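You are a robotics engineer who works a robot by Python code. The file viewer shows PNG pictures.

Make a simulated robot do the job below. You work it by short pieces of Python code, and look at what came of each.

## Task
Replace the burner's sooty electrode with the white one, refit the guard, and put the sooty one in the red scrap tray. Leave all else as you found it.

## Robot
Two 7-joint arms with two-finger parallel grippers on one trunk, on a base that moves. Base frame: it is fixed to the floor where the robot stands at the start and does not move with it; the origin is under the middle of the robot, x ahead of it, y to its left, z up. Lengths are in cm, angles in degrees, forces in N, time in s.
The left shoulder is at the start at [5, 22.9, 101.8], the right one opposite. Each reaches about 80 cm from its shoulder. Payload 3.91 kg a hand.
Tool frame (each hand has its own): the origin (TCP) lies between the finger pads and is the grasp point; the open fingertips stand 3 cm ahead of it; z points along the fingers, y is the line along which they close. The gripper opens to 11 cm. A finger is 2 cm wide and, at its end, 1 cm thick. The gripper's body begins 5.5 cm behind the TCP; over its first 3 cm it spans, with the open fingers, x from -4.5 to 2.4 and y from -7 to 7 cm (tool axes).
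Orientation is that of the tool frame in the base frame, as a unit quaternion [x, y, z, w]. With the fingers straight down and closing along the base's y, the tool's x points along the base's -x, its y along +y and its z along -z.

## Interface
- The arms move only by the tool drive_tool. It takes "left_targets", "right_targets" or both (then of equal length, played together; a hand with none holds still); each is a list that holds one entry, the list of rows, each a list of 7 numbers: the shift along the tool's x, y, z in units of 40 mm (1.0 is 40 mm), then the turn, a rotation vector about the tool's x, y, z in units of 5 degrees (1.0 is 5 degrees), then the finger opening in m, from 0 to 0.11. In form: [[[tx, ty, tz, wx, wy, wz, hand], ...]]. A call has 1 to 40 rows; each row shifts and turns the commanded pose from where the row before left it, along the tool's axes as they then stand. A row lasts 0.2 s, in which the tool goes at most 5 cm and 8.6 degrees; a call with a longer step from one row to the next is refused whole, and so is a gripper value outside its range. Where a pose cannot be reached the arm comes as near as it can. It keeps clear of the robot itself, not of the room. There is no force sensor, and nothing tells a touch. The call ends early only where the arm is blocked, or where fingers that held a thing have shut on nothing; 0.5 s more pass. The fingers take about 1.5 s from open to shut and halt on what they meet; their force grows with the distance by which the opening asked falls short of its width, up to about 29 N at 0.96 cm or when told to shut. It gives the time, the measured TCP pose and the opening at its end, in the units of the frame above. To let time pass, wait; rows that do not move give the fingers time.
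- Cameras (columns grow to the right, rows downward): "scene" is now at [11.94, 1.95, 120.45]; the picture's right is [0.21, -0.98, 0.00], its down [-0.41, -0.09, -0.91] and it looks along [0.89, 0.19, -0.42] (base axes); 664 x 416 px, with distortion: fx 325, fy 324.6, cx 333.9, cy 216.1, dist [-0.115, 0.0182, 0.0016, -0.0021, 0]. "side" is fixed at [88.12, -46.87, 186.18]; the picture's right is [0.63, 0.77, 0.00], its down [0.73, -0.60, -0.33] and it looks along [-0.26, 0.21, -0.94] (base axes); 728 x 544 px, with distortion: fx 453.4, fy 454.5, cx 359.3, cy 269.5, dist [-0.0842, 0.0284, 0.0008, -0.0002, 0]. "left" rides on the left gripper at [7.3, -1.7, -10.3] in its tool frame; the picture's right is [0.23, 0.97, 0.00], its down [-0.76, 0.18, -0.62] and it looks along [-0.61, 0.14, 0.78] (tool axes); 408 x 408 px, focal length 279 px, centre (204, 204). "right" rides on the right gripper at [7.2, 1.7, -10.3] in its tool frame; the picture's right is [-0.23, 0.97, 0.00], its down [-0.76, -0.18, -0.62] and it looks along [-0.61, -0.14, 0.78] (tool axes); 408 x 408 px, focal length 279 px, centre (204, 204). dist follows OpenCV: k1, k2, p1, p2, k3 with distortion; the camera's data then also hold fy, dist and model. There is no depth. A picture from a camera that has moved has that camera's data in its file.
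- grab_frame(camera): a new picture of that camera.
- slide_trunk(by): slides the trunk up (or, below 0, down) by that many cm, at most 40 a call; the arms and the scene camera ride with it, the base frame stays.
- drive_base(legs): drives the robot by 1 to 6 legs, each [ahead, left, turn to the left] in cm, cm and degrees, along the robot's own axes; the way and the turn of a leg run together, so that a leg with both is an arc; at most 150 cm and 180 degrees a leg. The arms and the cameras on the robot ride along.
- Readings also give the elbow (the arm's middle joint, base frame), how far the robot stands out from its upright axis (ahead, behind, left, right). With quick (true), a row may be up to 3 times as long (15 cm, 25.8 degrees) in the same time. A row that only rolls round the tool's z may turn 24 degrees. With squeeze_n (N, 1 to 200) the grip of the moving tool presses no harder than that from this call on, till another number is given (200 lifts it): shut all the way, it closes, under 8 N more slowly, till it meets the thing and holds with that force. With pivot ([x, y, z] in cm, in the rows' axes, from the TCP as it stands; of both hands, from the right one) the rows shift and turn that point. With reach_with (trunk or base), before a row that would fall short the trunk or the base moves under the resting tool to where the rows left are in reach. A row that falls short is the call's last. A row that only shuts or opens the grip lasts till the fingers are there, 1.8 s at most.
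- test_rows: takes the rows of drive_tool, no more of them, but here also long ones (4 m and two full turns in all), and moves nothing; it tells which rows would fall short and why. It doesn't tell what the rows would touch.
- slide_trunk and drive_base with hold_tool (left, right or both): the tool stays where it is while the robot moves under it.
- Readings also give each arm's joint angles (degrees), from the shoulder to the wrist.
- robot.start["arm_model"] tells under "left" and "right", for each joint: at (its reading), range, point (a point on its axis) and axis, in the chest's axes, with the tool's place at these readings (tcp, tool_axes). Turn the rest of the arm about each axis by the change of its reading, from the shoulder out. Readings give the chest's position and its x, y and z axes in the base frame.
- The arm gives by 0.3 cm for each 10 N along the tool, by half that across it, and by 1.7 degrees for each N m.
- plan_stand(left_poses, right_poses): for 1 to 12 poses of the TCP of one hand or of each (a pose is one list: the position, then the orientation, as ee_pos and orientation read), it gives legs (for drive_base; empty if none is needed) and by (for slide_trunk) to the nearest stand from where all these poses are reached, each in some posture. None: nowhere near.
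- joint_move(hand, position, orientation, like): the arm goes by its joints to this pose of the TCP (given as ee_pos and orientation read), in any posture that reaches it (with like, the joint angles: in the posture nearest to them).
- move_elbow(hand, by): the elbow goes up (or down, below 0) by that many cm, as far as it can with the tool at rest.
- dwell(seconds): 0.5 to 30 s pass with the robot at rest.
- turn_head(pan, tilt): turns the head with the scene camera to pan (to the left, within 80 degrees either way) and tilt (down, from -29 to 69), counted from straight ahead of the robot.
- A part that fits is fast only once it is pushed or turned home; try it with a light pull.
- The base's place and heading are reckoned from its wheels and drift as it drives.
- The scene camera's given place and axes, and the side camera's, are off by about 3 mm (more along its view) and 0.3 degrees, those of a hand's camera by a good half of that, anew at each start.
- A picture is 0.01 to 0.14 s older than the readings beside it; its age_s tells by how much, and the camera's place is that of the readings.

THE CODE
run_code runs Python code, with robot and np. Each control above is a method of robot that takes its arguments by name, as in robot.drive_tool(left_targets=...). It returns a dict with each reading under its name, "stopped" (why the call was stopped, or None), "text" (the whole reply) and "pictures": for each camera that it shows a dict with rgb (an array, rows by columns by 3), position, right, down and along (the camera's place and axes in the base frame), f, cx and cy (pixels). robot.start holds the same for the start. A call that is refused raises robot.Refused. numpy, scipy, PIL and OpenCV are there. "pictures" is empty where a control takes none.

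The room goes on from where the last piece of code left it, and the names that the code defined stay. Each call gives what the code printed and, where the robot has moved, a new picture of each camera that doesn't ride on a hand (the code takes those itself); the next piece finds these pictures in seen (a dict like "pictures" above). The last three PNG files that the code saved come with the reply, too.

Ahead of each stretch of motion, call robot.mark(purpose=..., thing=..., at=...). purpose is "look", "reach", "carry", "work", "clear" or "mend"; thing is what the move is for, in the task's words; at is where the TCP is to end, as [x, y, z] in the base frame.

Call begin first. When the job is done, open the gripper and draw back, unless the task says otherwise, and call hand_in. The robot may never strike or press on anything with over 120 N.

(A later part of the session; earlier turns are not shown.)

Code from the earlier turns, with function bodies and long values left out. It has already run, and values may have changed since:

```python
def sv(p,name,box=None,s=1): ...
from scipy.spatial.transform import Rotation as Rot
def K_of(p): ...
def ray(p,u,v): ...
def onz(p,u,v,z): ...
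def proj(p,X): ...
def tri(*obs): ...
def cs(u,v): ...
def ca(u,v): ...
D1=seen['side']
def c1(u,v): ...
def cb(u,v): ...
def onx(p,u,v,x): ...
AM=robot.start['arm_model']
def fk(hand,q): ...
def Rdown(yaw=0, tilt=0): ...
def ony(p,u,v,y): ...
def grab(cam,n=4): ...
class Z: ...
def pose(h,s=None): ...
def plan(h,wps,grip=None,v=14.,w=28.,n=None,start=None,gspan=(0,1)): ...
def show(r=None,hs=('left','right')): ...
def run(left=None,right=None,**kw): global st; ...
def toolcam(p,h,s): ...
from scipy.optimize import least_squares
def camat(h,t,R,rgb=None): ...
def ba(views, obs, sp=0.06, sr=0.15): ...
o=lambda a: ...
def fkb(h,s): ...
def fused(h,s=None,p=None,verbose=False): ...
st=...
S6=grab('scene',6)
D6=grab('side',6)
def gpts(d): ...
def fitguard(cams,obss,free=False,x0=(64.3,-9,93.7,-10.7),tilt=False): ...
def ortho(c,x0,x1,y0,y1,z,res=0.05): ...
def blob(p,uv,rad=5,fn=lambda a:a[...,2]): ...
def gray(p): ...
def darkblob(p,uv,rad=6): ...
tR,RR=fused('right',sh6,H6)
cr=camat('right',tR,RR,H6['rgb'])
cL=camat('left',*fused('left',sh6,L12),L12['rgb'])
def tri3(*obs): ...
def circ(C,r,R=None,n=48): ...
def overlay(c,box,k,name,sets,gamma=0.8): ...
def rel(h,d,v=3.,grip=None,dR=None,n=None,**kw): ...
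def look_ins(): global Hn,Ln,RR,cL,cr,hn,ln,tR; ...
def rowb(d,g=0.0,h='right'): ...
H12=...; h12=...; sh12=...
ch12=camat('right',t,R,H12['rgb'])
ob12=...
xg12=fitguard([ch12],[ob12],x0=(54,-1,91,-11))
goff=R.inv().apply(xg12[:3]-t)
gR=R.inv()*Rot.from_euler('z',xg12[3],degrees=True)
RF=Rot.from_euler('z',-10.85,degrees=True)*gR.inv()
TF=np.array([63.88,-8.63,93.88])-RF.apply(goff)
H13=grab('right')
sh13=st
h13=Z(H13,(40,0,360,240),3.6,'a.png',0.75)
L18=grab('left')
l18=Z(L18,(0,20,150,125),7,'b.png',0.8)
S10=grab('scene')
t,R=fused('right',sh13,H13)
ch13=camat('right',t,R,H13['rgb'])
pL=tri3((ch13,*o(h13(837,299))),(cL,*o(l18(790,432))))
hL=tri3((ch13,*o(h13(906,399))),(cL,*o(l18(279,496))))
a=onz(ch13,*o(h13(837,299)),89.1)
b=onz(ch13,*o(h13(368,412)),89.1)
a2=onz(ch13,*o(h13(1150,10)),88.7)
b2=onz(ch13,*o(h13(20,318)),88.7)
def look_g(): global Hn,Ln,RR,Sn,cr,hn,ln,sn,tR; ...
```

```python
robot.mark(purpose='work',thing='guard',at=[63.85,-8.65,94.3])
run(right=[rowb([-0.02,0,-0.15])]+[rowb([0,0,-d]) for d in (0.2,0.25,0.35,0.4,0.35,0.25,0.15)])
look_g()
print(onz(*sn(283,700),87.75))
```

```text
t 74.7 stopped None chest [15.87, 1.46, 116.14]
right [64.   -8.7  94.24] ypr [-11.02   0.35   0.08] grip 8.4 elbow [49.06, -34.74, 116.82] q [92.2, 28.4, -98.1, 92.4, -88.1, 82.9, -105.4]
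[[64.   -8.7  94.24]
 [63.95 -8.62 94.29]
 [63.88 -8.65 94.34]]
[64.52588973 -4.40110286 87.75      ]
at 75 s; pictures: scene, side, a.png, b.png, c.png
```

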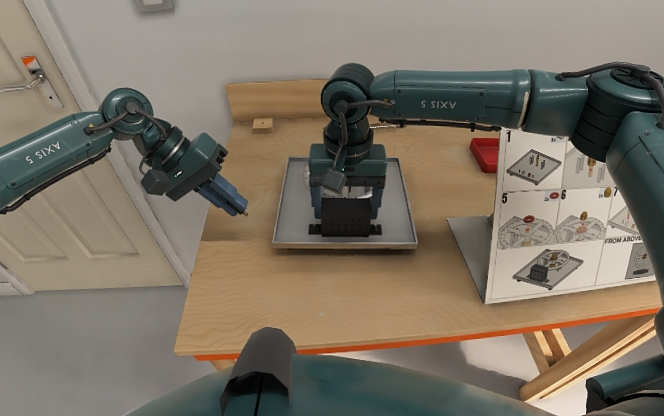

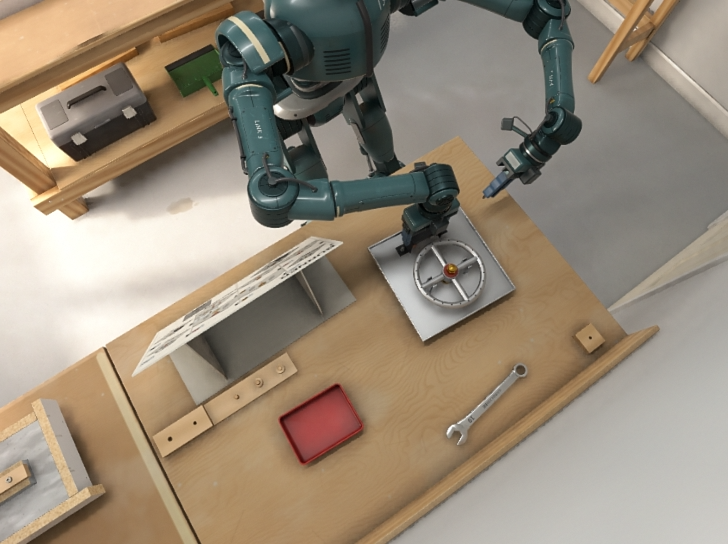

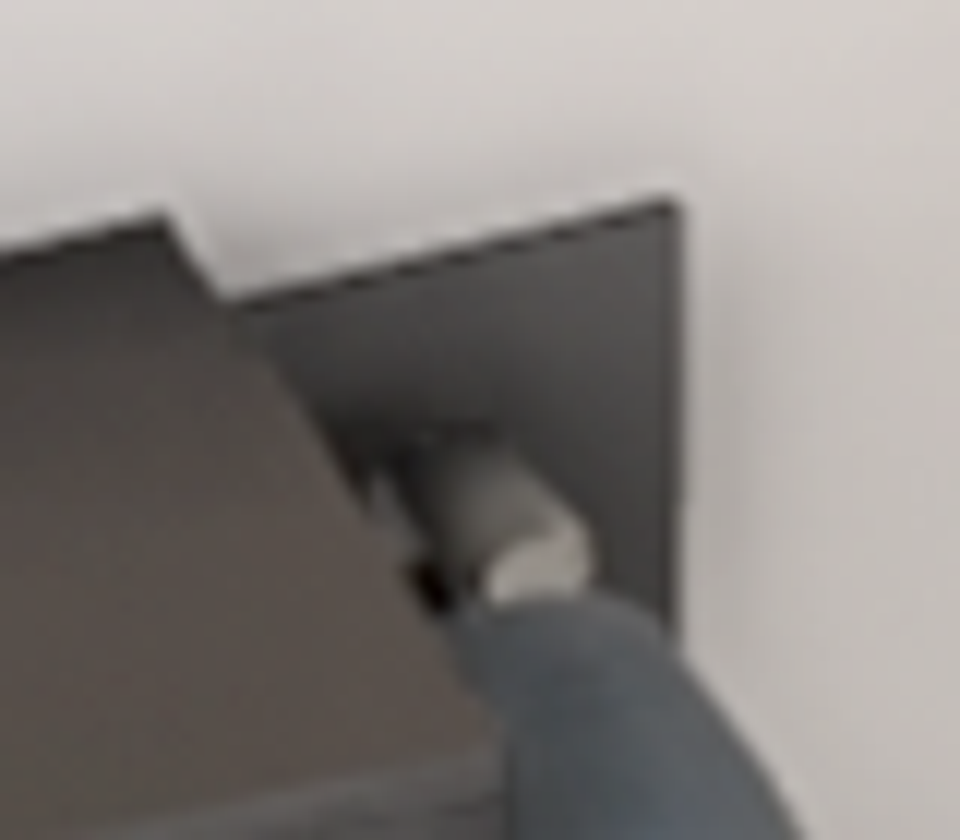

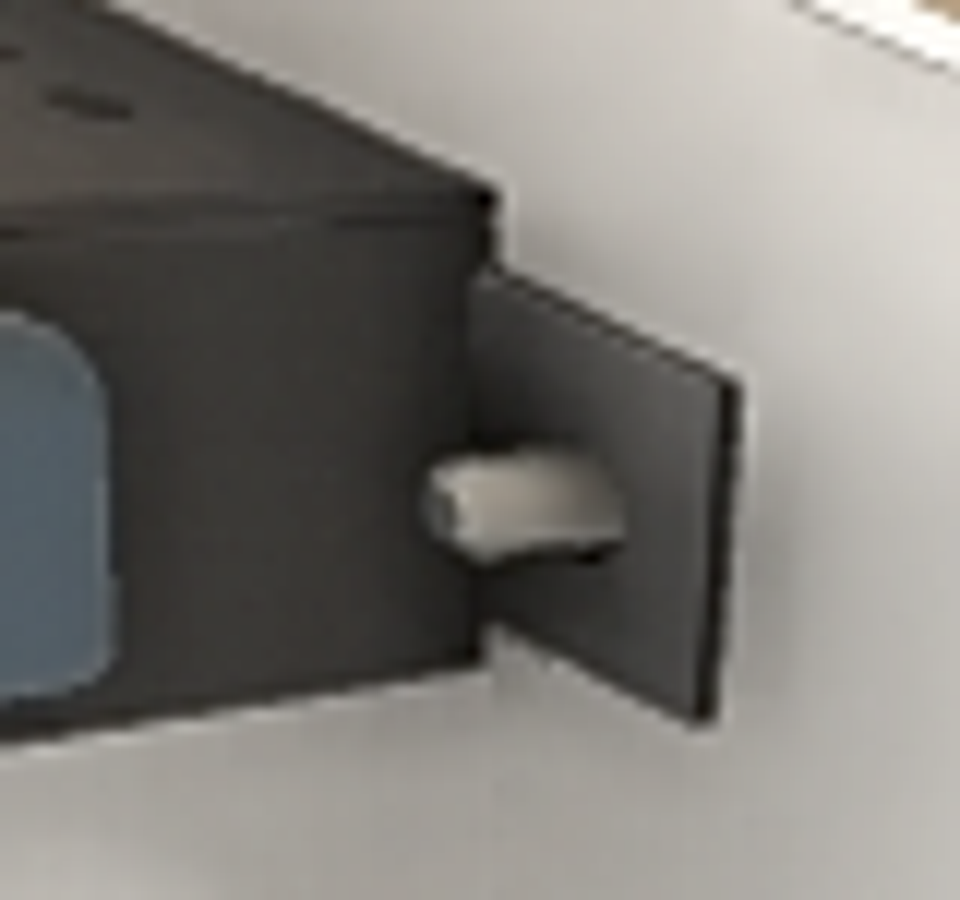

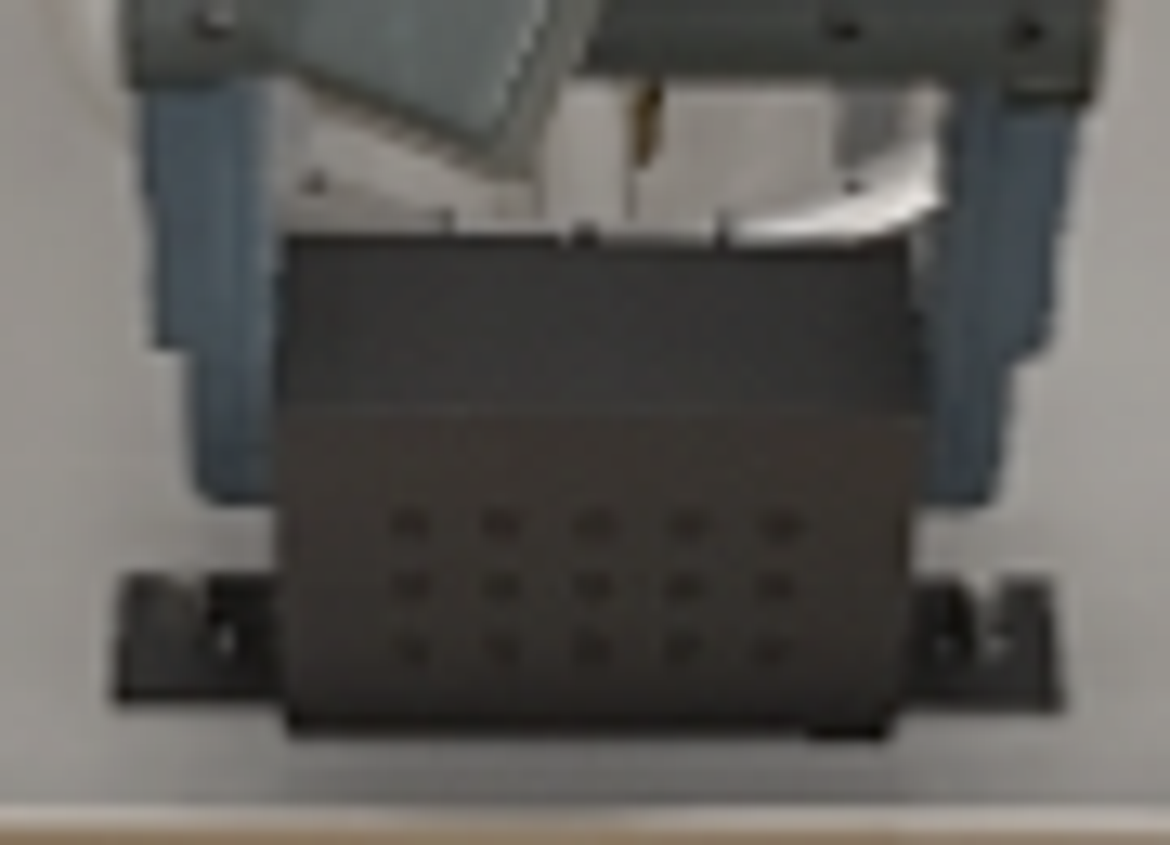

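```python
run(right=[rowb([0,0,-0.15]),rowb([0,0,-0.12]),rowb([0,0,0])])
robot.mark(purpose='clear',thing='guard',at=[46,-24,110])
run(right=[rowb([0,0,0.2]),rowb([0,0,0.2]),[0,0,0,0,0,0,0.098]])
t,R=fused('right',st)
run(right=plan('right',[((t[0],t[1],98.5),R),((56,-14,104),R),((46,-24,110),R)],v=15,start=(t,R)))
S11=grab('scene',6);D11=grab('side',6);L19=grab('left')
sv(np.concatenate([(255*(p['rgb'][140:250,295:395]/255.)**0.75).astype(np.uint8) for p in (S6,S11)],1),'a.png',None,6)
sv(np.concatenate([(255*(p['rgb'][205:270,385:465]/255.)**0.75).astype(np.uint8) for p in (D6,D11)],1),'b.png',None,7.5)
d11=Z(D11,(190,0,490,250),3.6,'c.png')
```

```text
t 75.4 stopped None chest [15.84, 1.46, 116.14]
right [64.   -8.68 94.23] ypr [-11.02   0.23  -0.02] grip 8.4 elbow [49.3, -34.43, 117.04] q [92.2, 28.4, -98.1, 92.3, -88.1, 82.9, -105.5]
t 76.3 stopped None chest [15.89, 1.45, 116.12]
right [64.   -8.62 94.19] ypr [-10.78   0.09  -0.24] grip 9.79 elbow [49.22, -34.36, 117.0] q [92.2, 28.2, -98.2, 92.3, -88.2, 83.1, -105.4]
t 79.3 stopped None chest [15.83, 1.43, 115.94]
right [ 46.13 -23.8  110.1 ] ypr [-10.78   0.1   -0.12] grip 9.79 elbow [32.55, -49.83, 121.02] q [112.1, 68.9, -83.8, 131.8, -65.5, 104.3, -102.8]
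at 79 s; pictures: scene, side, a.png, b.png, c.png
```

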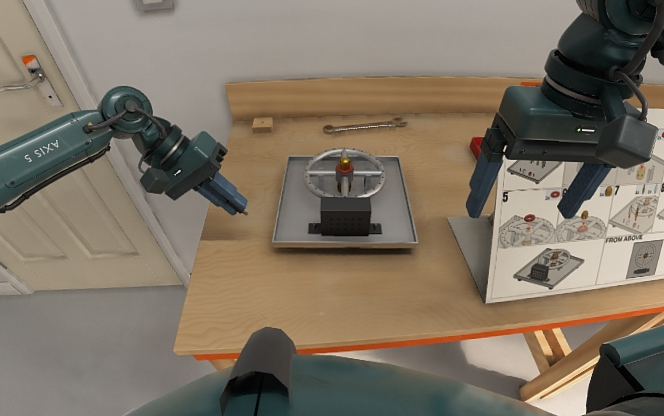

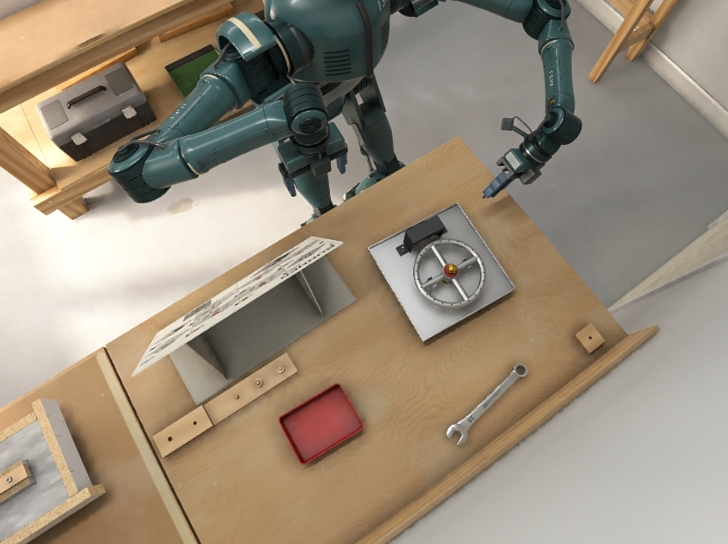

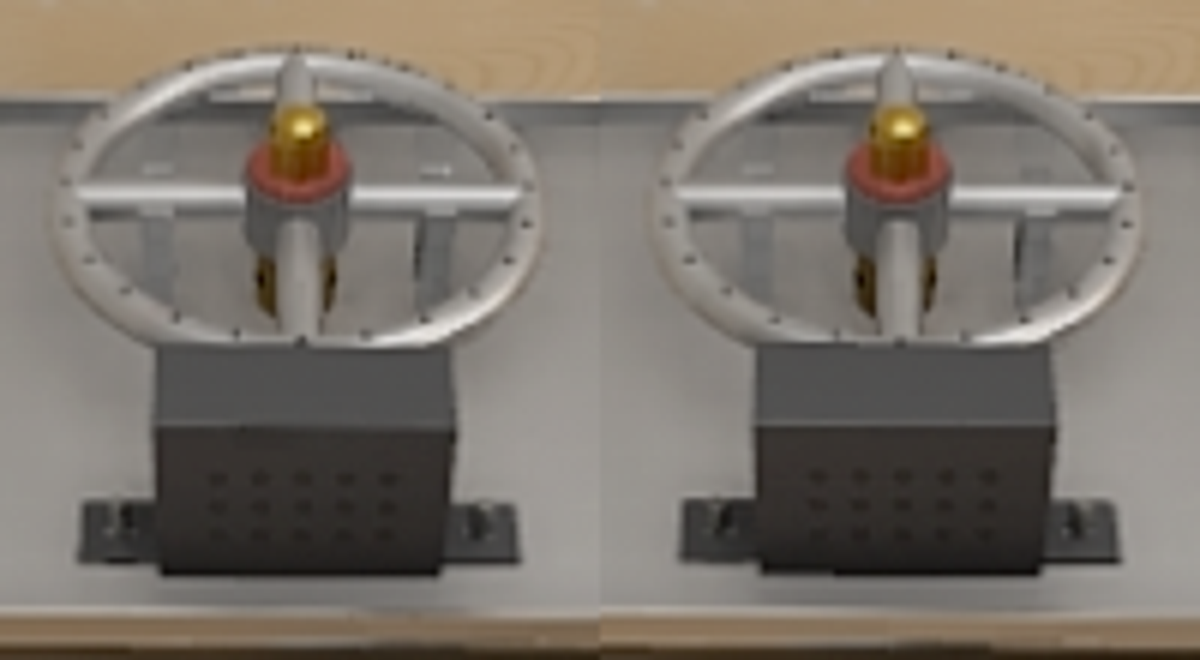

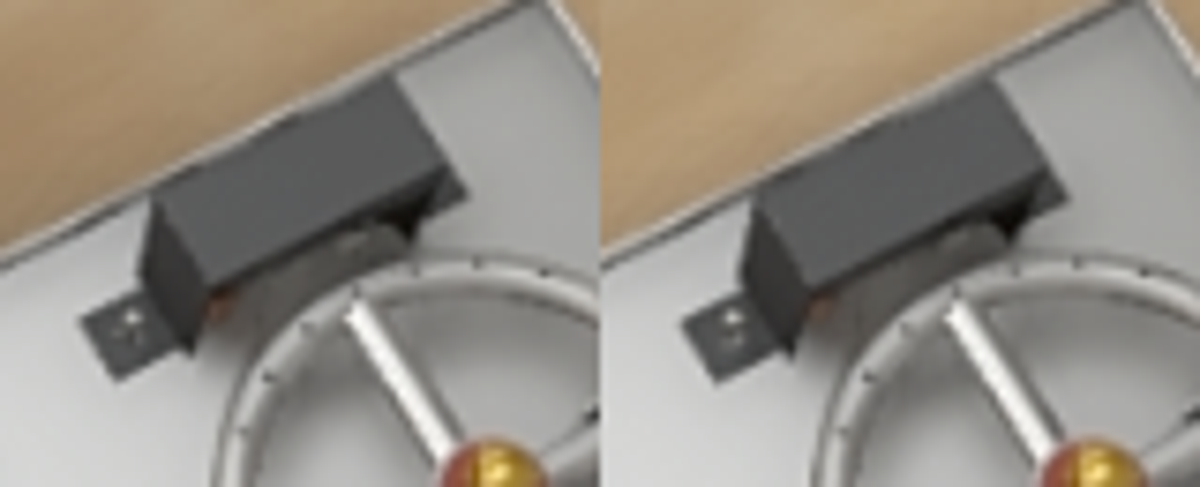

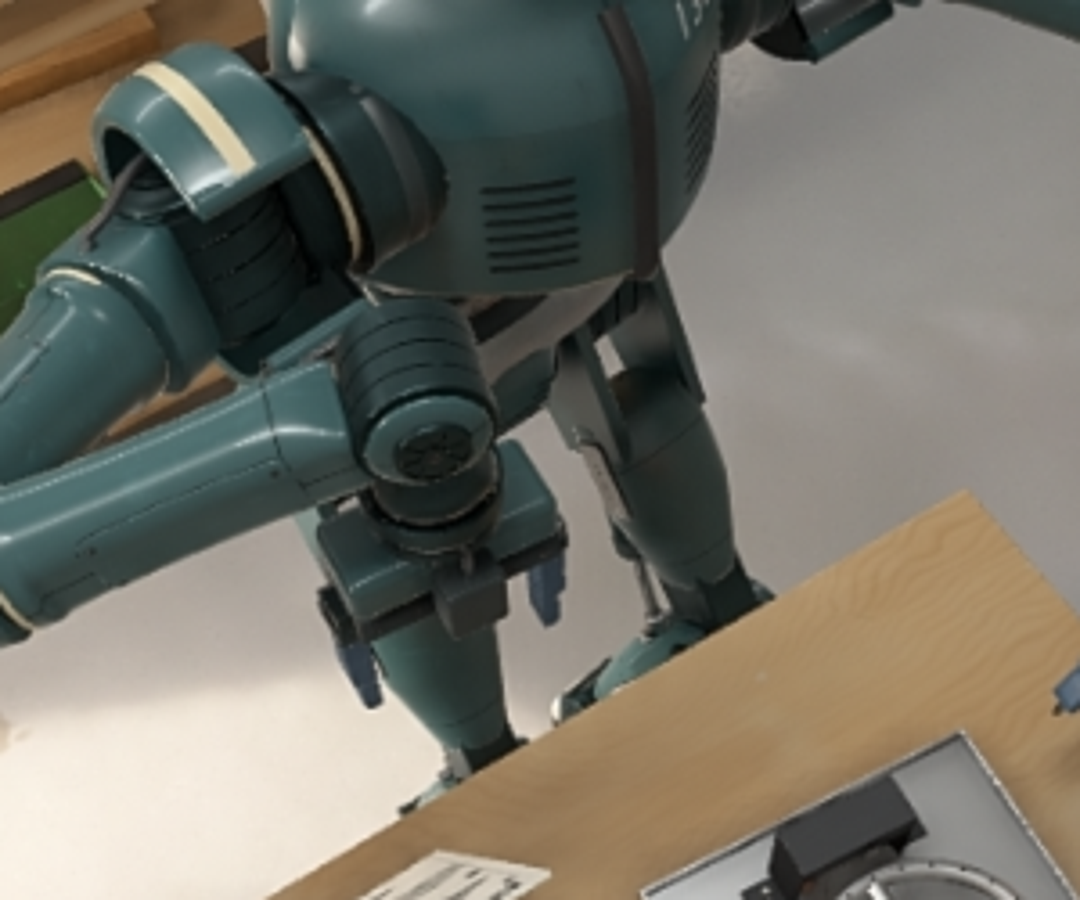

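```python
print('chest',ony(*d11(650,270),1.4).round(1),'pelvis',ony(*d11(575,325),1.4).round(1),'thigh',ony(*d11(680,430),13).round(1),'knee',ony(*d11(745,590),13).round(1))
TC=np.array([onz(*cb(*uv),87.8) for uv in [(630,797),(875,649),(979,828),(731,983)]]);print(TC.round(1),TC.mean(0))
print(tri((S6,470,146),cb(875,649)),tri((S10,473,137),cb(979,828)),tri((S10,470,146),cb(979,828)),tri((S10,486,165),cb(875,649)))
sv(S10,'a.png',(450,120,520,185),12)
B=np.array([[47,-28,85.3],[62,-29.3,111.6],[58.3,-70.9,111.6],[43.3,-69.5,85.3]])
uu,vv=np.meshgrid(np.linspace(0,1,16),np.linspace(0,1,22));BP=B[0]+uu.reshape(-1,1)*(B[1]-B[0])+vv.reshape(-1,1)*(B[3]-B[0])
def segd(a,b,Pn=BP):
    d=b-a;s=np.clip((Pn-a)@d/(d@d),0,1);return np.linalg.norm(Pn-a-s[:,None]*d,axis=1).min()
def ik(h,base,zc,t,R,q0,sw=0.0):
    Rb=Rot.from_euler('z',base[2],degrees=True);c=np.array([base[0],base[1],zc]);rg=np.array(AM[h]['range'])
    def f(q):
        p,M,pts=fk(h,q)
        return np.r_[Rb.apply(p)+c-t,20*((Rb*Rot.from_matrix(M)).inv()*R).as_rotvec(),0.05*(pts[3][2]-(pts[1][2]+pts[5][2])/2-sw)]
    s=least_squares(f,np.clip(q0,rg[:,0]+3.1,rg[:,1]-3.1),bounds=(rg[:,0]+3,rg[:,1]-3),max_nfev=40)
    pts=Rb.apply(fk(h,s.x)[2])+c
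    return s.x,np.linalg.norm(s.fun[:6]),pts
q0=st['left_joint angles']
for base in [(26,-14,-25),(26,-18,-25),(26,-14,-35),(26,-18,-35),(24,-20,-35),(27,-10,-40)]:
  for yaw,tilt in [(-55,40),(-65,42),(-75,45)]:
    R=Rdown(yaw,tilt);t=np.array([82,-50,89.5])
    q,e,pts=ik('left',base,116,t,R,q0,1.5)
    print(base,yaw,tilt,round(e,2),q.round(0),'fore',segd(pts[3],pts[5]).round(1),'upper',segd(pts[1],pts[3]).round(1),'elbow',pts[3].round(0),'wrist',pts[5].round(0))
```

```text
chest [ 33.1   1.4 107.8] pelvis [25.4  1.4 96.2] thigh [24.3 13.  74.2] knee [33.9 13.  61.7]
[[ 75.8 -58.9  87.8]
 [ 77.9 -44.3  87.8]
 [ 88.5 -45.8  87.8]
 [ 86.3 -60.3  87.8]] [ 82.13663216 -52.31850483  87.8       ]
(array([ 79.66, -42.49,  91.38]), [2.31, 2.31]) (array([ 88.36, -45.93,  88.56]), [0.17, 0.17]) (array([ 88.36, -45.91,  85.89]), [0.18, 0.18]) (array([ 77.95, -44.26,  87.78]), [0.02, 0.02])
(26, -14, -25) -55 40 0.0 [  83.   -5. -104.   45. -107.   39. -147.] fore 9.7 upper 17.4 elbow [ 66. -12. 112.] wrist [ 75. -40. 104.]
(26, -14, -25) -65 42 0.0 [  82.   -2. -104.   46.  -96.   34. -165.] fore 11.3 upper 18.6 elbow [ 66. -11. 111.] wrist [ 77. -38. 104.]
(26, -14, -25) -75 45 1.69 [  85.    1. -112.   52.  -90.   24. -169.] fore 12.3 upper 20.3 elbow [ 68. -10. 113.] wrist [ 76. -37. 103.]
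(26, -18, -25) -55 40 0.0 [  82.    5. -102.   60. -116.   41. -140.] fore 11.0 upper 18.8 elbow [ 68. -12. 112.] wrist [ 75. -40. 104.]
(26, -18, -25) -65 42 0.0 [  82.    7. -102.   60. -106.   35. -157.] fore 12.4 upper 20.0 elbow [ 69. -10. 111.] wrist [ 77. -38. 104.]
(26, -18, -25) -75 45 0.92 [  87.    8. -113.   61.  -91.   23. -169.] fore 13.1 upper 20.6 elbow [ 69. -10. 114.] wrist [ 77. -37. 103.]
(26, -14, -35) -55 40 0.0 [  82.   13. -101.   64. -120.   44. -133.] fore 12.2 upper 20.3 elbow [ 71. -11. 112.] wrist [ 75. -40. 104.]
(26, -14, -35) -65 42 0.0 [  82.   16. -100.   64. -113.   37. -148.] fore 13.7 upper 21.6 elbow [ 72. -10. 111.] wrist [ 77. -38. 104.]
(26, -14, -35) -75 45 0.0 [  81.   18. -100.   63. -100.   30. -169.] fore 15.3 upper 22.7 elbow [ 72.  -9. 111.] wrist [ 79. -37. 103.]
(26, -18, -35) -55 40 0.0 [  82.   22. -100.   75. -125.   45. -130.] fore 12.9 upper 20.6 elbow [ 73. -11. 112.] wrist [ 75. -40. 104.]
(26, -18, -35) -65 42 0.0 [  81.   24.  -99.   75. -118.   38. -144.] fore 14.2 upper 21.8 elbow [ 73. -10. 111.] wrist [ 77. -38. 104.]
(26, -18, -35) -75 45 0.0 [  81.   26.  -99.   73. -106.   31. -164.] fore 15.8 upper 22.6 elbow [ 73.  -9. 111.] wrist [ 79. -37. 103.]
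(24, -20, -35) -55 40 0.0 [  82.   25.  -99.   75. -123.   44. -133.] fore 12.2 upper 19.8 elbow [ 71. -11. 112.] wrist [ 75. -40. 104.]
(24, -20, -35) -65 42 0.0 [  81.   27.  -99.   75. -115.   37. -149.] fore 13.6 upper 20.8 elbow [ 71. -10. 111.] wrist [ 77. -38. 104.]
(24, -20, -35) -75 45 0.04 [  83.   29. -104.   73.  -99.   27. -169.] fore 14.9 upper 21.4 elbow [ 72.  -9. 112.] wrist [ 78. -37. 103.]
(27, -10, -40) -55 40 0.0 [  82.   14. -100.   61. -121.   45. -131.] fore 12.7 upper 20.9 elbow [ 72. -11. 112.] wrist [ 75. -40. 104.]
(27, -10, -40) -65 42 0.0 [  82.   16. -100.   62. -115.   38. -144.] fore 14.2 upper 22.4 elbow [ 73. -10. 111.] wrist [ 77. -38. 104.]
(27, -10, -40) -75 45 0.0 [  81.   19. -100.   61. -104.   30. -163.] fore 15.9 upper 23.6 elbow [ 73.  -9. 111.] wrist [ 79. -37. 103.]
at 79 s; pictures: a.png
```

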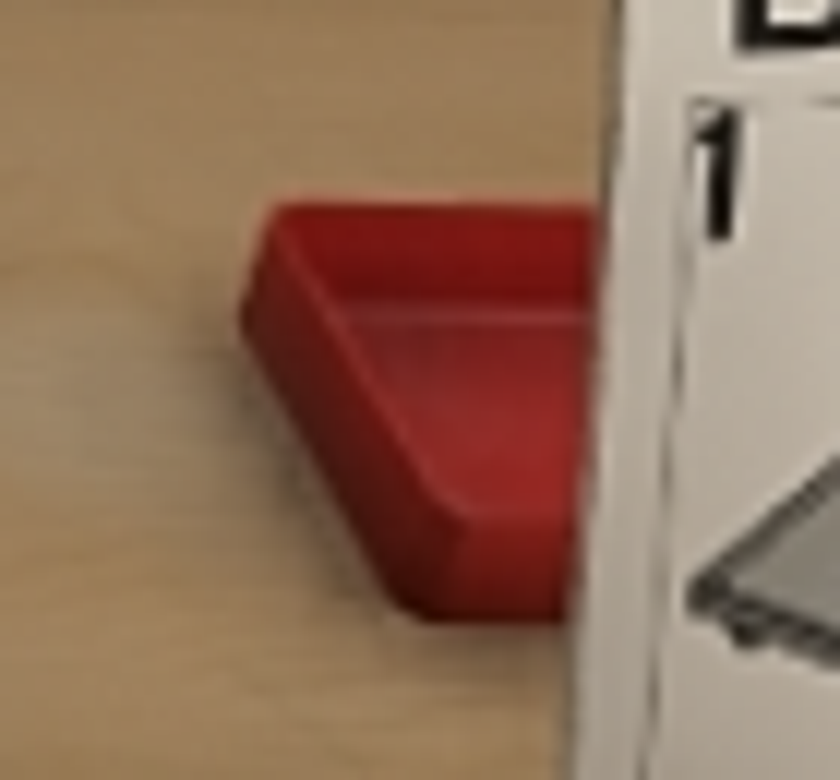

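```python
RT=Rdown(-60,42)
for t in [(78,-30.5,103),(81,-42,98),(81,-49,94),(81,-49,89.3)]:
    q,e,pts=ik('left',(23,-16,-30),116,np.array(t),RT,q0,1.5)
    print(t,round(e,2),q.round(0),'fore',segd(pts[3],pts[5]).round(1),'elbow',pts[3].round(0),'wrist',pts[5].round(0))
rows=plan('left',[((70.8,16.3,103),Rdown(-30,42))],v=12,w=28)
tr=robot.test_rows(left_targets=[rows])['text'];print(len(rows),tr)
if tr.startswith('every row'):
    robot.mark(purpose='carry',thing='sooty electrode',at=[81,-49,89.5])
    run(left=rows)
    if st['stopped'] is None and st['left_ee_pos'][2]>102:
        st=robot.drive_base(legs=[[11.6,-15,-30]]);print(st['text'])
```

```text
(78, -30.5, 103) 0.0 [  96.   51.  -96.  108. -110.   52. -144.] fore 14.8 elbow [ 68.  10. 118.] wrist [ 72. -19. 117.]
(81, -42, 98) 0.0 [  90.   28.  -96.   83. -112.   46. -145.] fore 12.2 elbow [ 70.  -2. 116.] wrist [ 75. -31. 112.]
(81, -49, 94) 0.0 [  86.   14.  -99.   64. -110.   41. -148.] fore 10.4 elbow [ 68.  -9. 114.] wrist [ 75. -38. 108.]
(81, -49, 89.3) 0.0 [  82.   12. -101.   61. -113.   37. -148.] fore 11.2 elbow [ 67. -10. 111.] wrist [ 75. -38. 103.]
12 every row is in reach
t 82.0 stopped None chest [15.83, 1.43, 115.94]
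left [ 70.62  16.31 102.87] ypr [-29.43 -41.98  -0.25] grip 1.18 elbow [42.0, 46.95, 116.13] q [90.3, 50.9, -88.4, 108.6, -111.5, 55.2, -145.1]
t: 84.1
left_ee_pos: [78.23, -29.71, 102.92]
left_orientation: [0.458, 0.814, -0.179, 0.311]
left_grip_width: 1.18
left_joint angles: [90.3, 50.9, -88.4, 108.6, -111.3, 55.3, -145.1]
left_elbow: [68.39, 10.97, 116.22]
right_ee_pos: [36.95, -52.94, 110.1]
right_orientation: [0.341, 0.94, -0.001, -0.002]
right_grip_width: 9.79
right_joint angles: [112.0, 68.9, -83.8, 131.9, -65.5, 104.3, -102.8]
right_elbow: [12.97, -69.09, 121.08]
trunk travel left (down, up): [-37.9, 12.4]
robot x, y, heading: [22.94, -16.06, -29.1]
stands out: [57.9, 29.5, 51.9, 57.2]
chest position: [23.18, -16.07, 115.83]
chest axes: [[0.8732, -0.4874, 0.0005], [0.4874, 0.8732, -0.0004], [-0.0002, 0.0006, 1.0]]
head pan, tilt: [-10.0, 46.0]
at 84 s; pictures: scene, side
```

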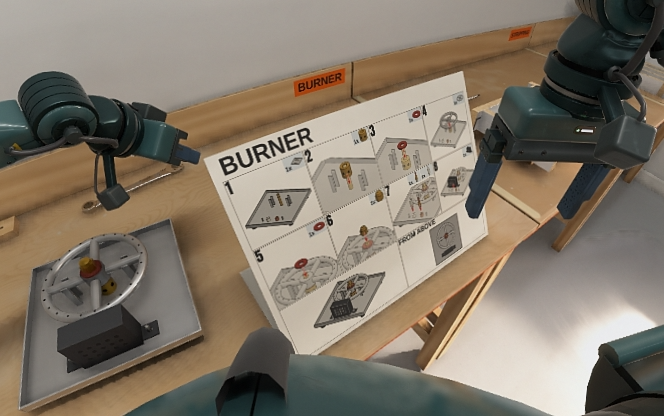

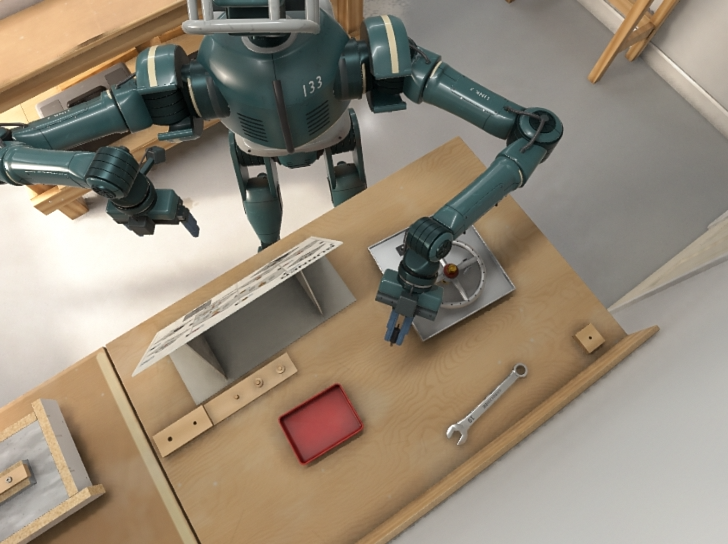

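```python
L20=grab('left');sl20=st;l20=Z(L20,(0,0,408,300),2.7,'a.png')
run(left=plan('left',[((80.8,-42,98),RT),((80.6,-49,92.5),RT)],v=14,start=fused('left',st,L20)))
L21=grab('left');sl21=st;l21=Z(L21,(0,0,408,300),2.7,'b.png')
D12=grab('side');d12=Z(D12,(250,220,470,480),4,'c.png')
print(fused('left',st,L21,1)[0])
```

```text
t 86.8 stopped None chest [23.15, -16.23, 115.95]
left [ 80.61 -49.17  92.71] ypr [-60.21 -41.8    0.12] grip 1.18 elbow [67.31, -9.06, 110.95] q [80.7, 12.6, -91.6, 63.2, -116.2, 44.4, -150.3]
[[ 80.61 -49.17  92.71]
 [ 80.83 -49.17  92.76]
 [ 80.63 -49.16  92.58]]
[ 80.68829396 -49.16663191  92.68541065]
at 87 s; pictures: scene, side, a.png, b.png, c.png
```

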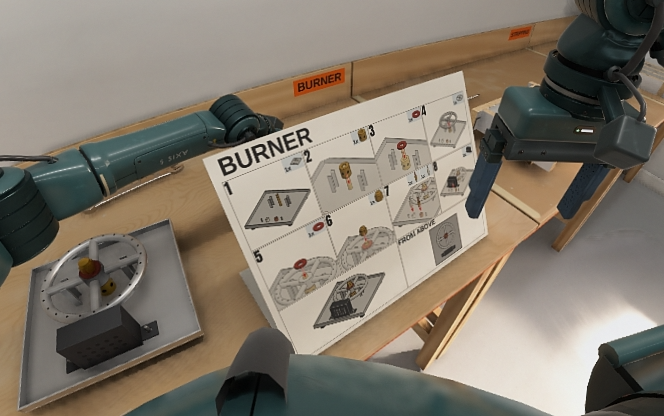

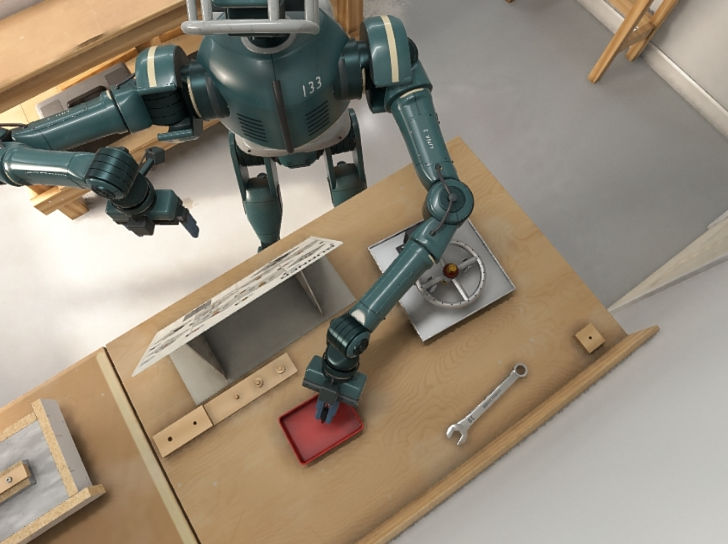

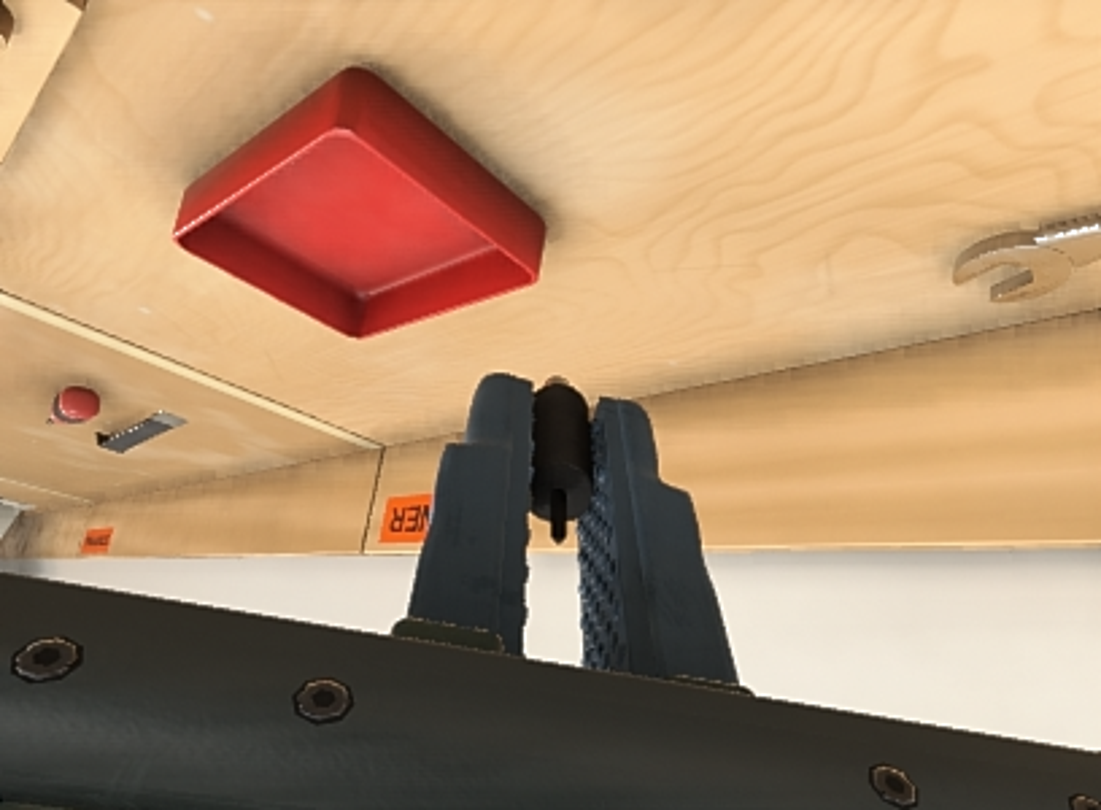

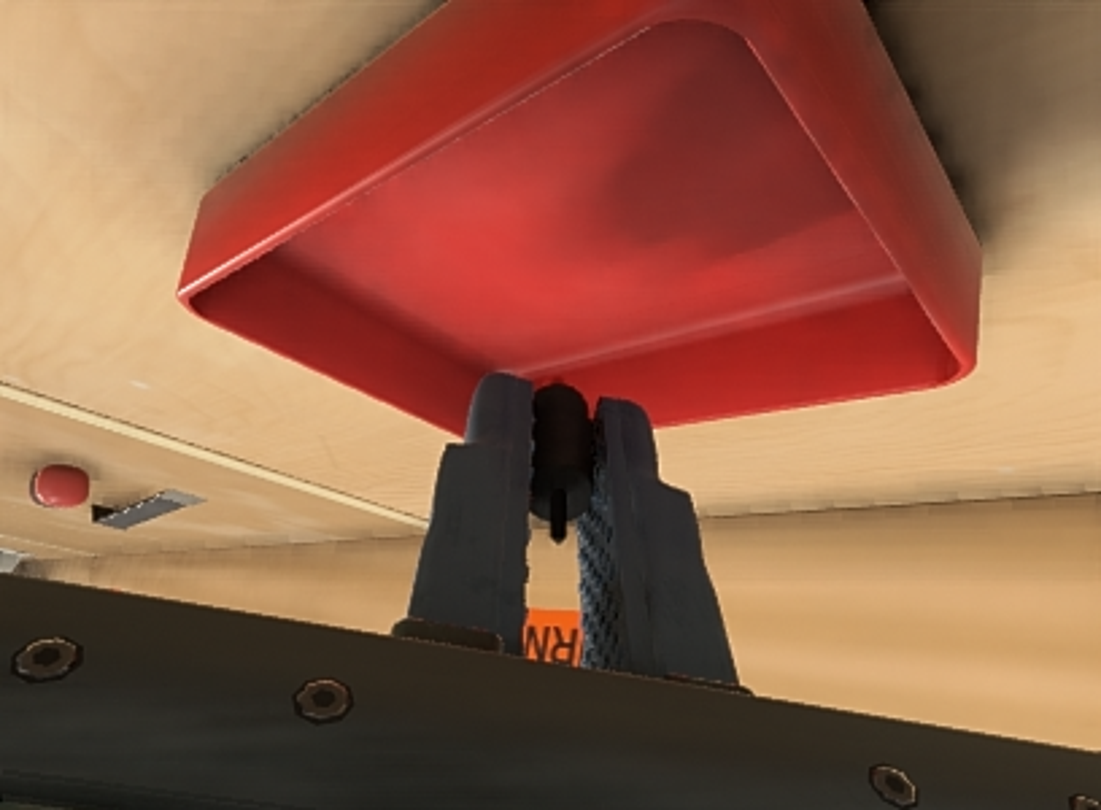

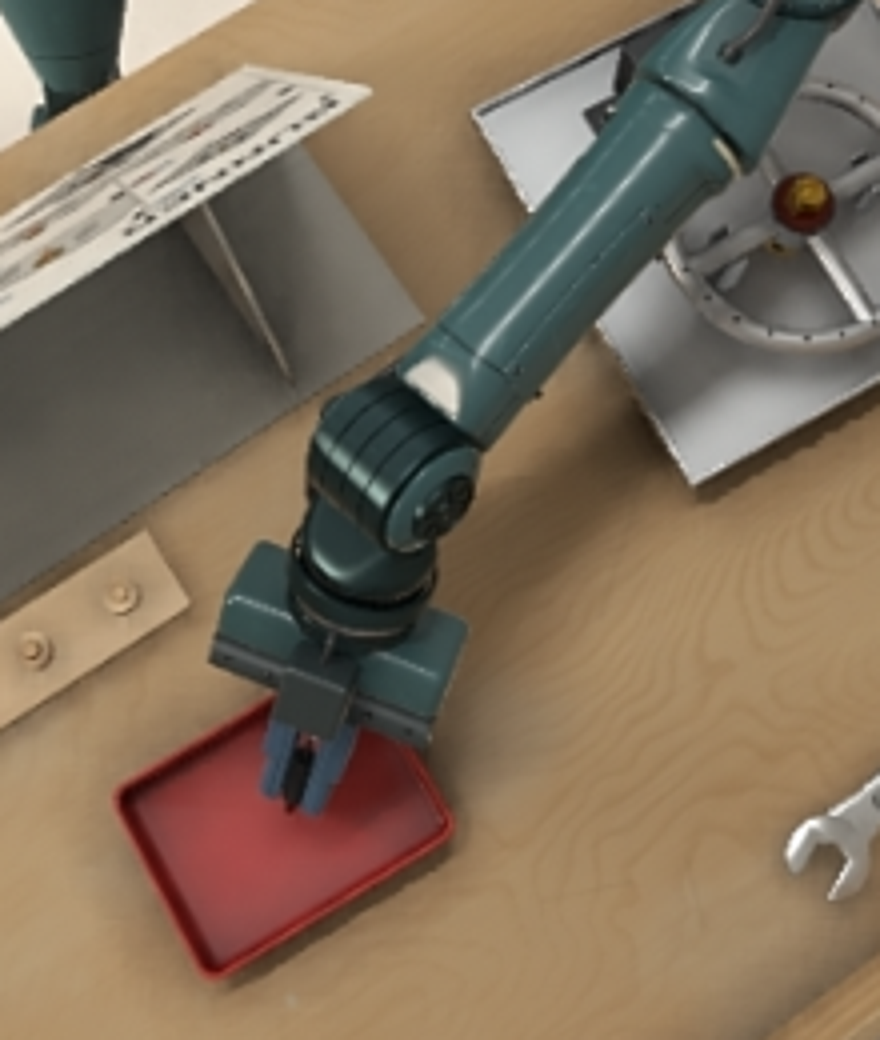

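```python
c20=camat('left',*fused('left',sl20,L20),L20['rgb']);c21=camat('left',*fused('left',sl21,L21),L21['rgb'])
for n,a,b in [('rim near-right',(172,235),(177,294)),('rim far-left',(539,279),(975,368)),('rim near-left in',(341,128),(688,19)),('bottom near-right',(185,190),(202,196)),('bottom far-left',(546,225),(982,255)),('speck',(146,311),(140,385)),('floor far',(363,298),(512,372))]:
    print(n,tri((c20,*o(l20(*a))),(c21,*o(l21(*b)))))
t,R=fused('left',sl21,L21);print('stem end',t+R.apply([0.25,0,4.8]))
```

```text
rim near-right (array([ 75.38, -55.95,  88.75]), [0.02, 0.02])
rim far-left (array([ 88.08, -45.71,  87.86]), [0.05, 0.05])
rim near-left in (array([ 78.08, -44.95,  87.5 ]), [0.15, 0.15])
bottom near-right (array([ 75.45, -56.44,  86.23]), [0.01, 0.01])
bottom far-left (array([ 87.84, -45.57,  85.42]), [0.01, 0.01])
speck (array([ 77.8 , -75.95,  85.21]), [0.04, 0.04])
floor far (array([ 85.62, -58.96,  85.73]), [0.11, 0.11])
stem end [ 82.20486573 -51.77365975  88.94296281]
at 87 s; pictures: none, as the robot has not moved
```

```python
rel('left',[0.2,-1.2,-3.3],v=5)
L22=grab('left');l22=Z(L22,(0,0,408,300),2.7,'a.png')
print(fused('left',st,L22)[0])
robot.mark(purpose='clear',thing='sooty electrode',at=[80.9,-50.3,89.4])
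run(left=[[0,0,0,0,0,0,0.035]])
L23=grab('left');l23=Z(L23,(0,0,408,300),2.7,'b.png')
```

```text
t 88.3 stopped None chest [23.15, -16.24, 115.95]
left [ 80.98 -50.31  89.09] ypr [-60.06 -41.74   0.17] grip 1.18 elbow [66.49, -10.42, 108.84] q [77.5, 8.9, -92.5, 56.5, -116.5, 40.6, -152.4]
[ 80.93295264 -50.31674866  89.21918183]
t 89.1 stopped None chest [23.15, -16.23, 115.96]
left [ 80.97 -50.31  89.09] ypr [-60.04 -41.88   0.12] grip 3.49 elbow [66.49, -10.42, 108.84] q [77.5, 8.9, -92.5, 56.5, -116.5, 40.6, -152.4]
at 89 s; pictures: scene, side, a.png, b.png
```

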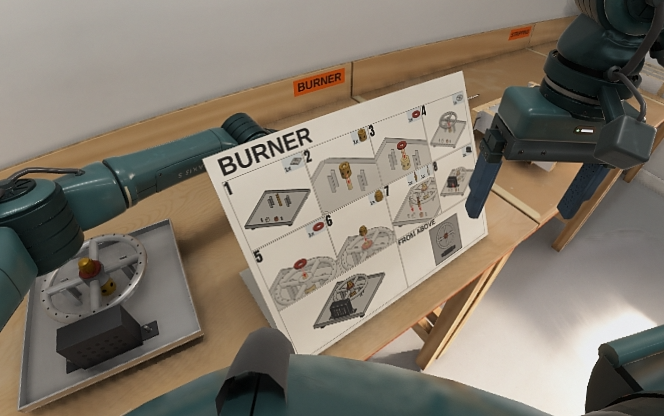

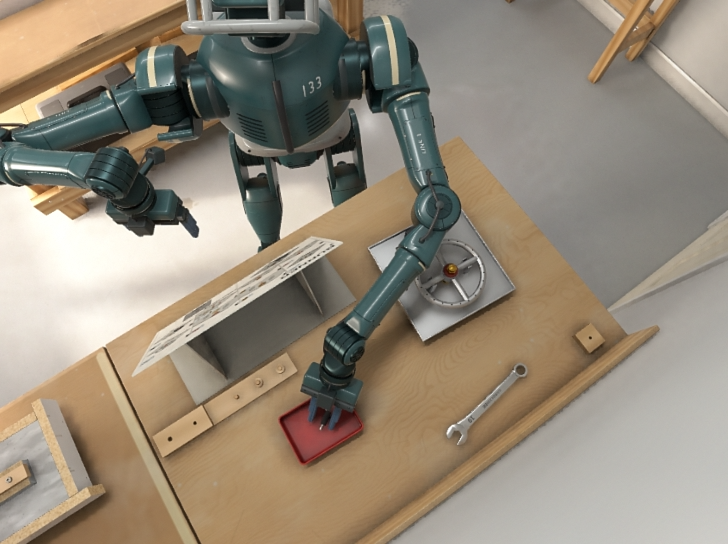

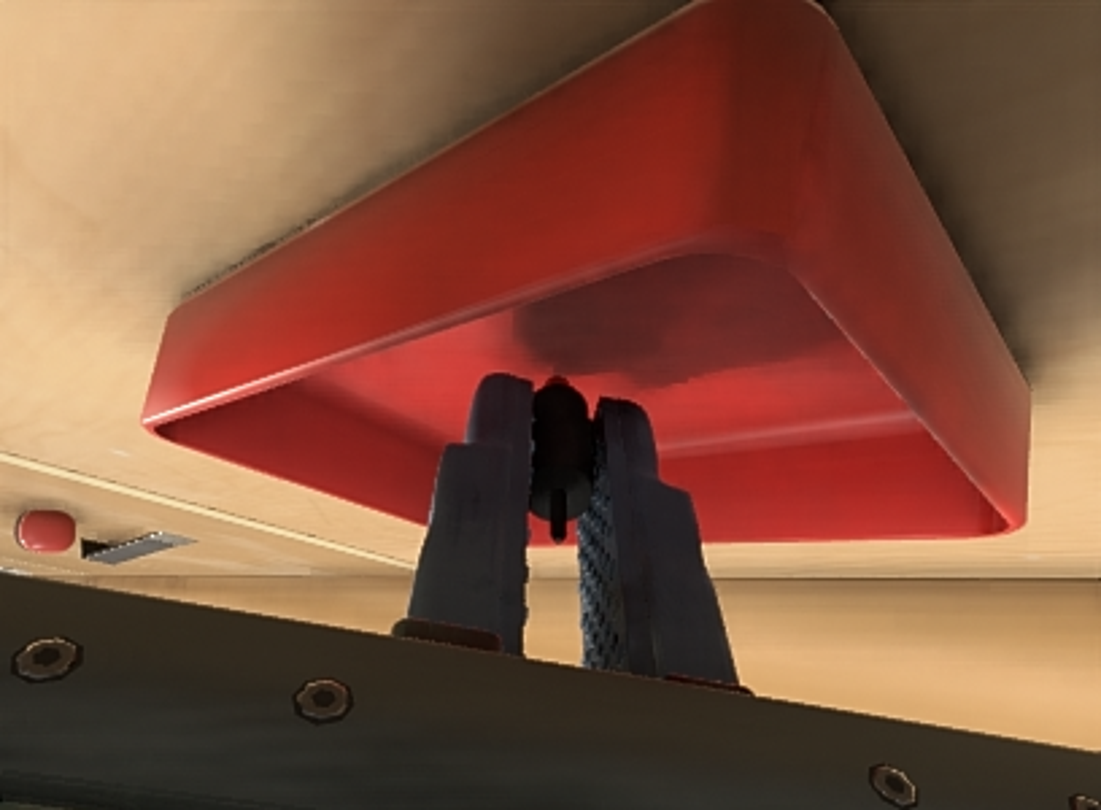

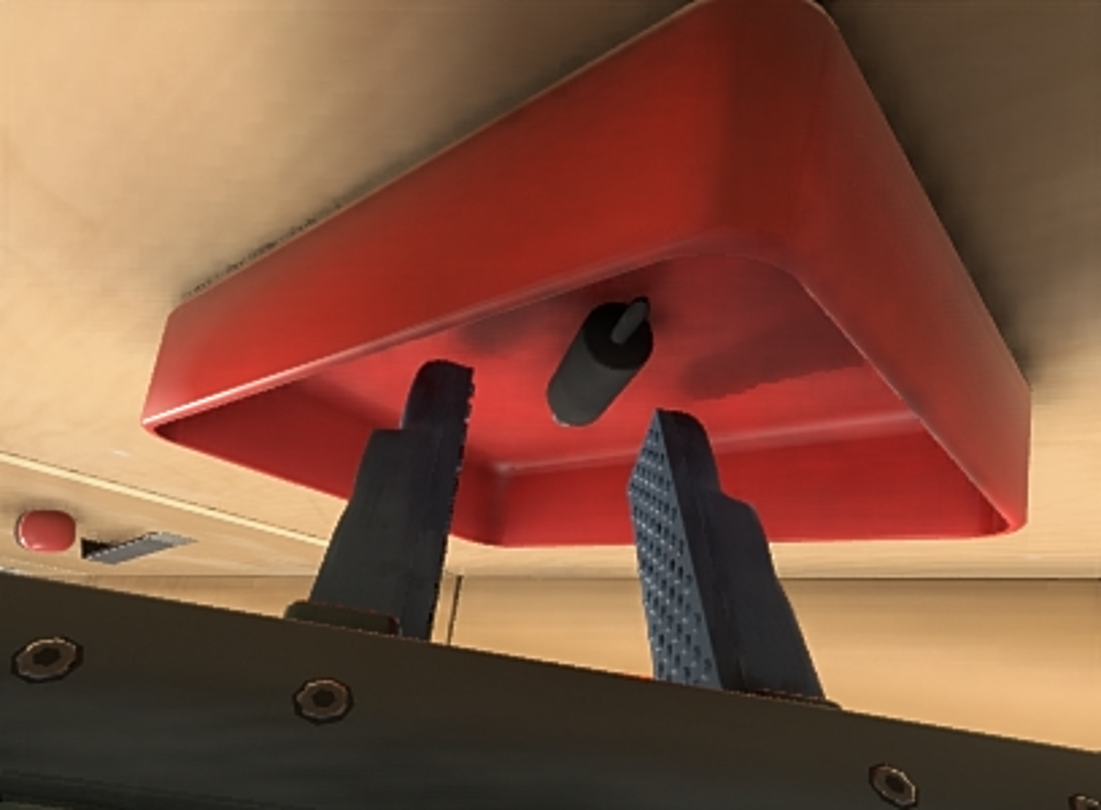

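```python
robot.mark(purpose='clear',thing='red scrap tray',at=[72,-15,114])
rows=plan('left',[((80.7,-47,95),RT),((79,-31,106),RT),((72,-15,114),Rdown(-50,35))],grip=0.11,v=16,gspan=(0.3,0.95))
tr=robot.test_rows(left_targets=[rows])['text'];print(len(rows),tr)
if tr.startswith('every row'):
    run(left=rows)
    D13=grab('side',6);S13=grab('scene',6)
    sv(np.concatenate([p['rgb'][190:480,120:620] for p in (D1,D13)],0),'a.png',None,2)
    sv(D13,'b.png',(265,370,375,475),8)
    Z(S13,(10,210,220,415),5,'c.png',0.75)
```

```text
17 every row is in reach
t 92.9 stopped None chest [23.14, -16.23, 115.95]
left [ 71.92 -14.74 114.13] ypr [-50.05 -35.03  -0.22] grip 10.91 elbow [61.97, 21.73, 118.99] q [104.8, 72.8, -76.2, 127.2, -89.5, 80.6, -144.1]
at 93 s; pictures: scene, side, a.png, b.png, c.png
```

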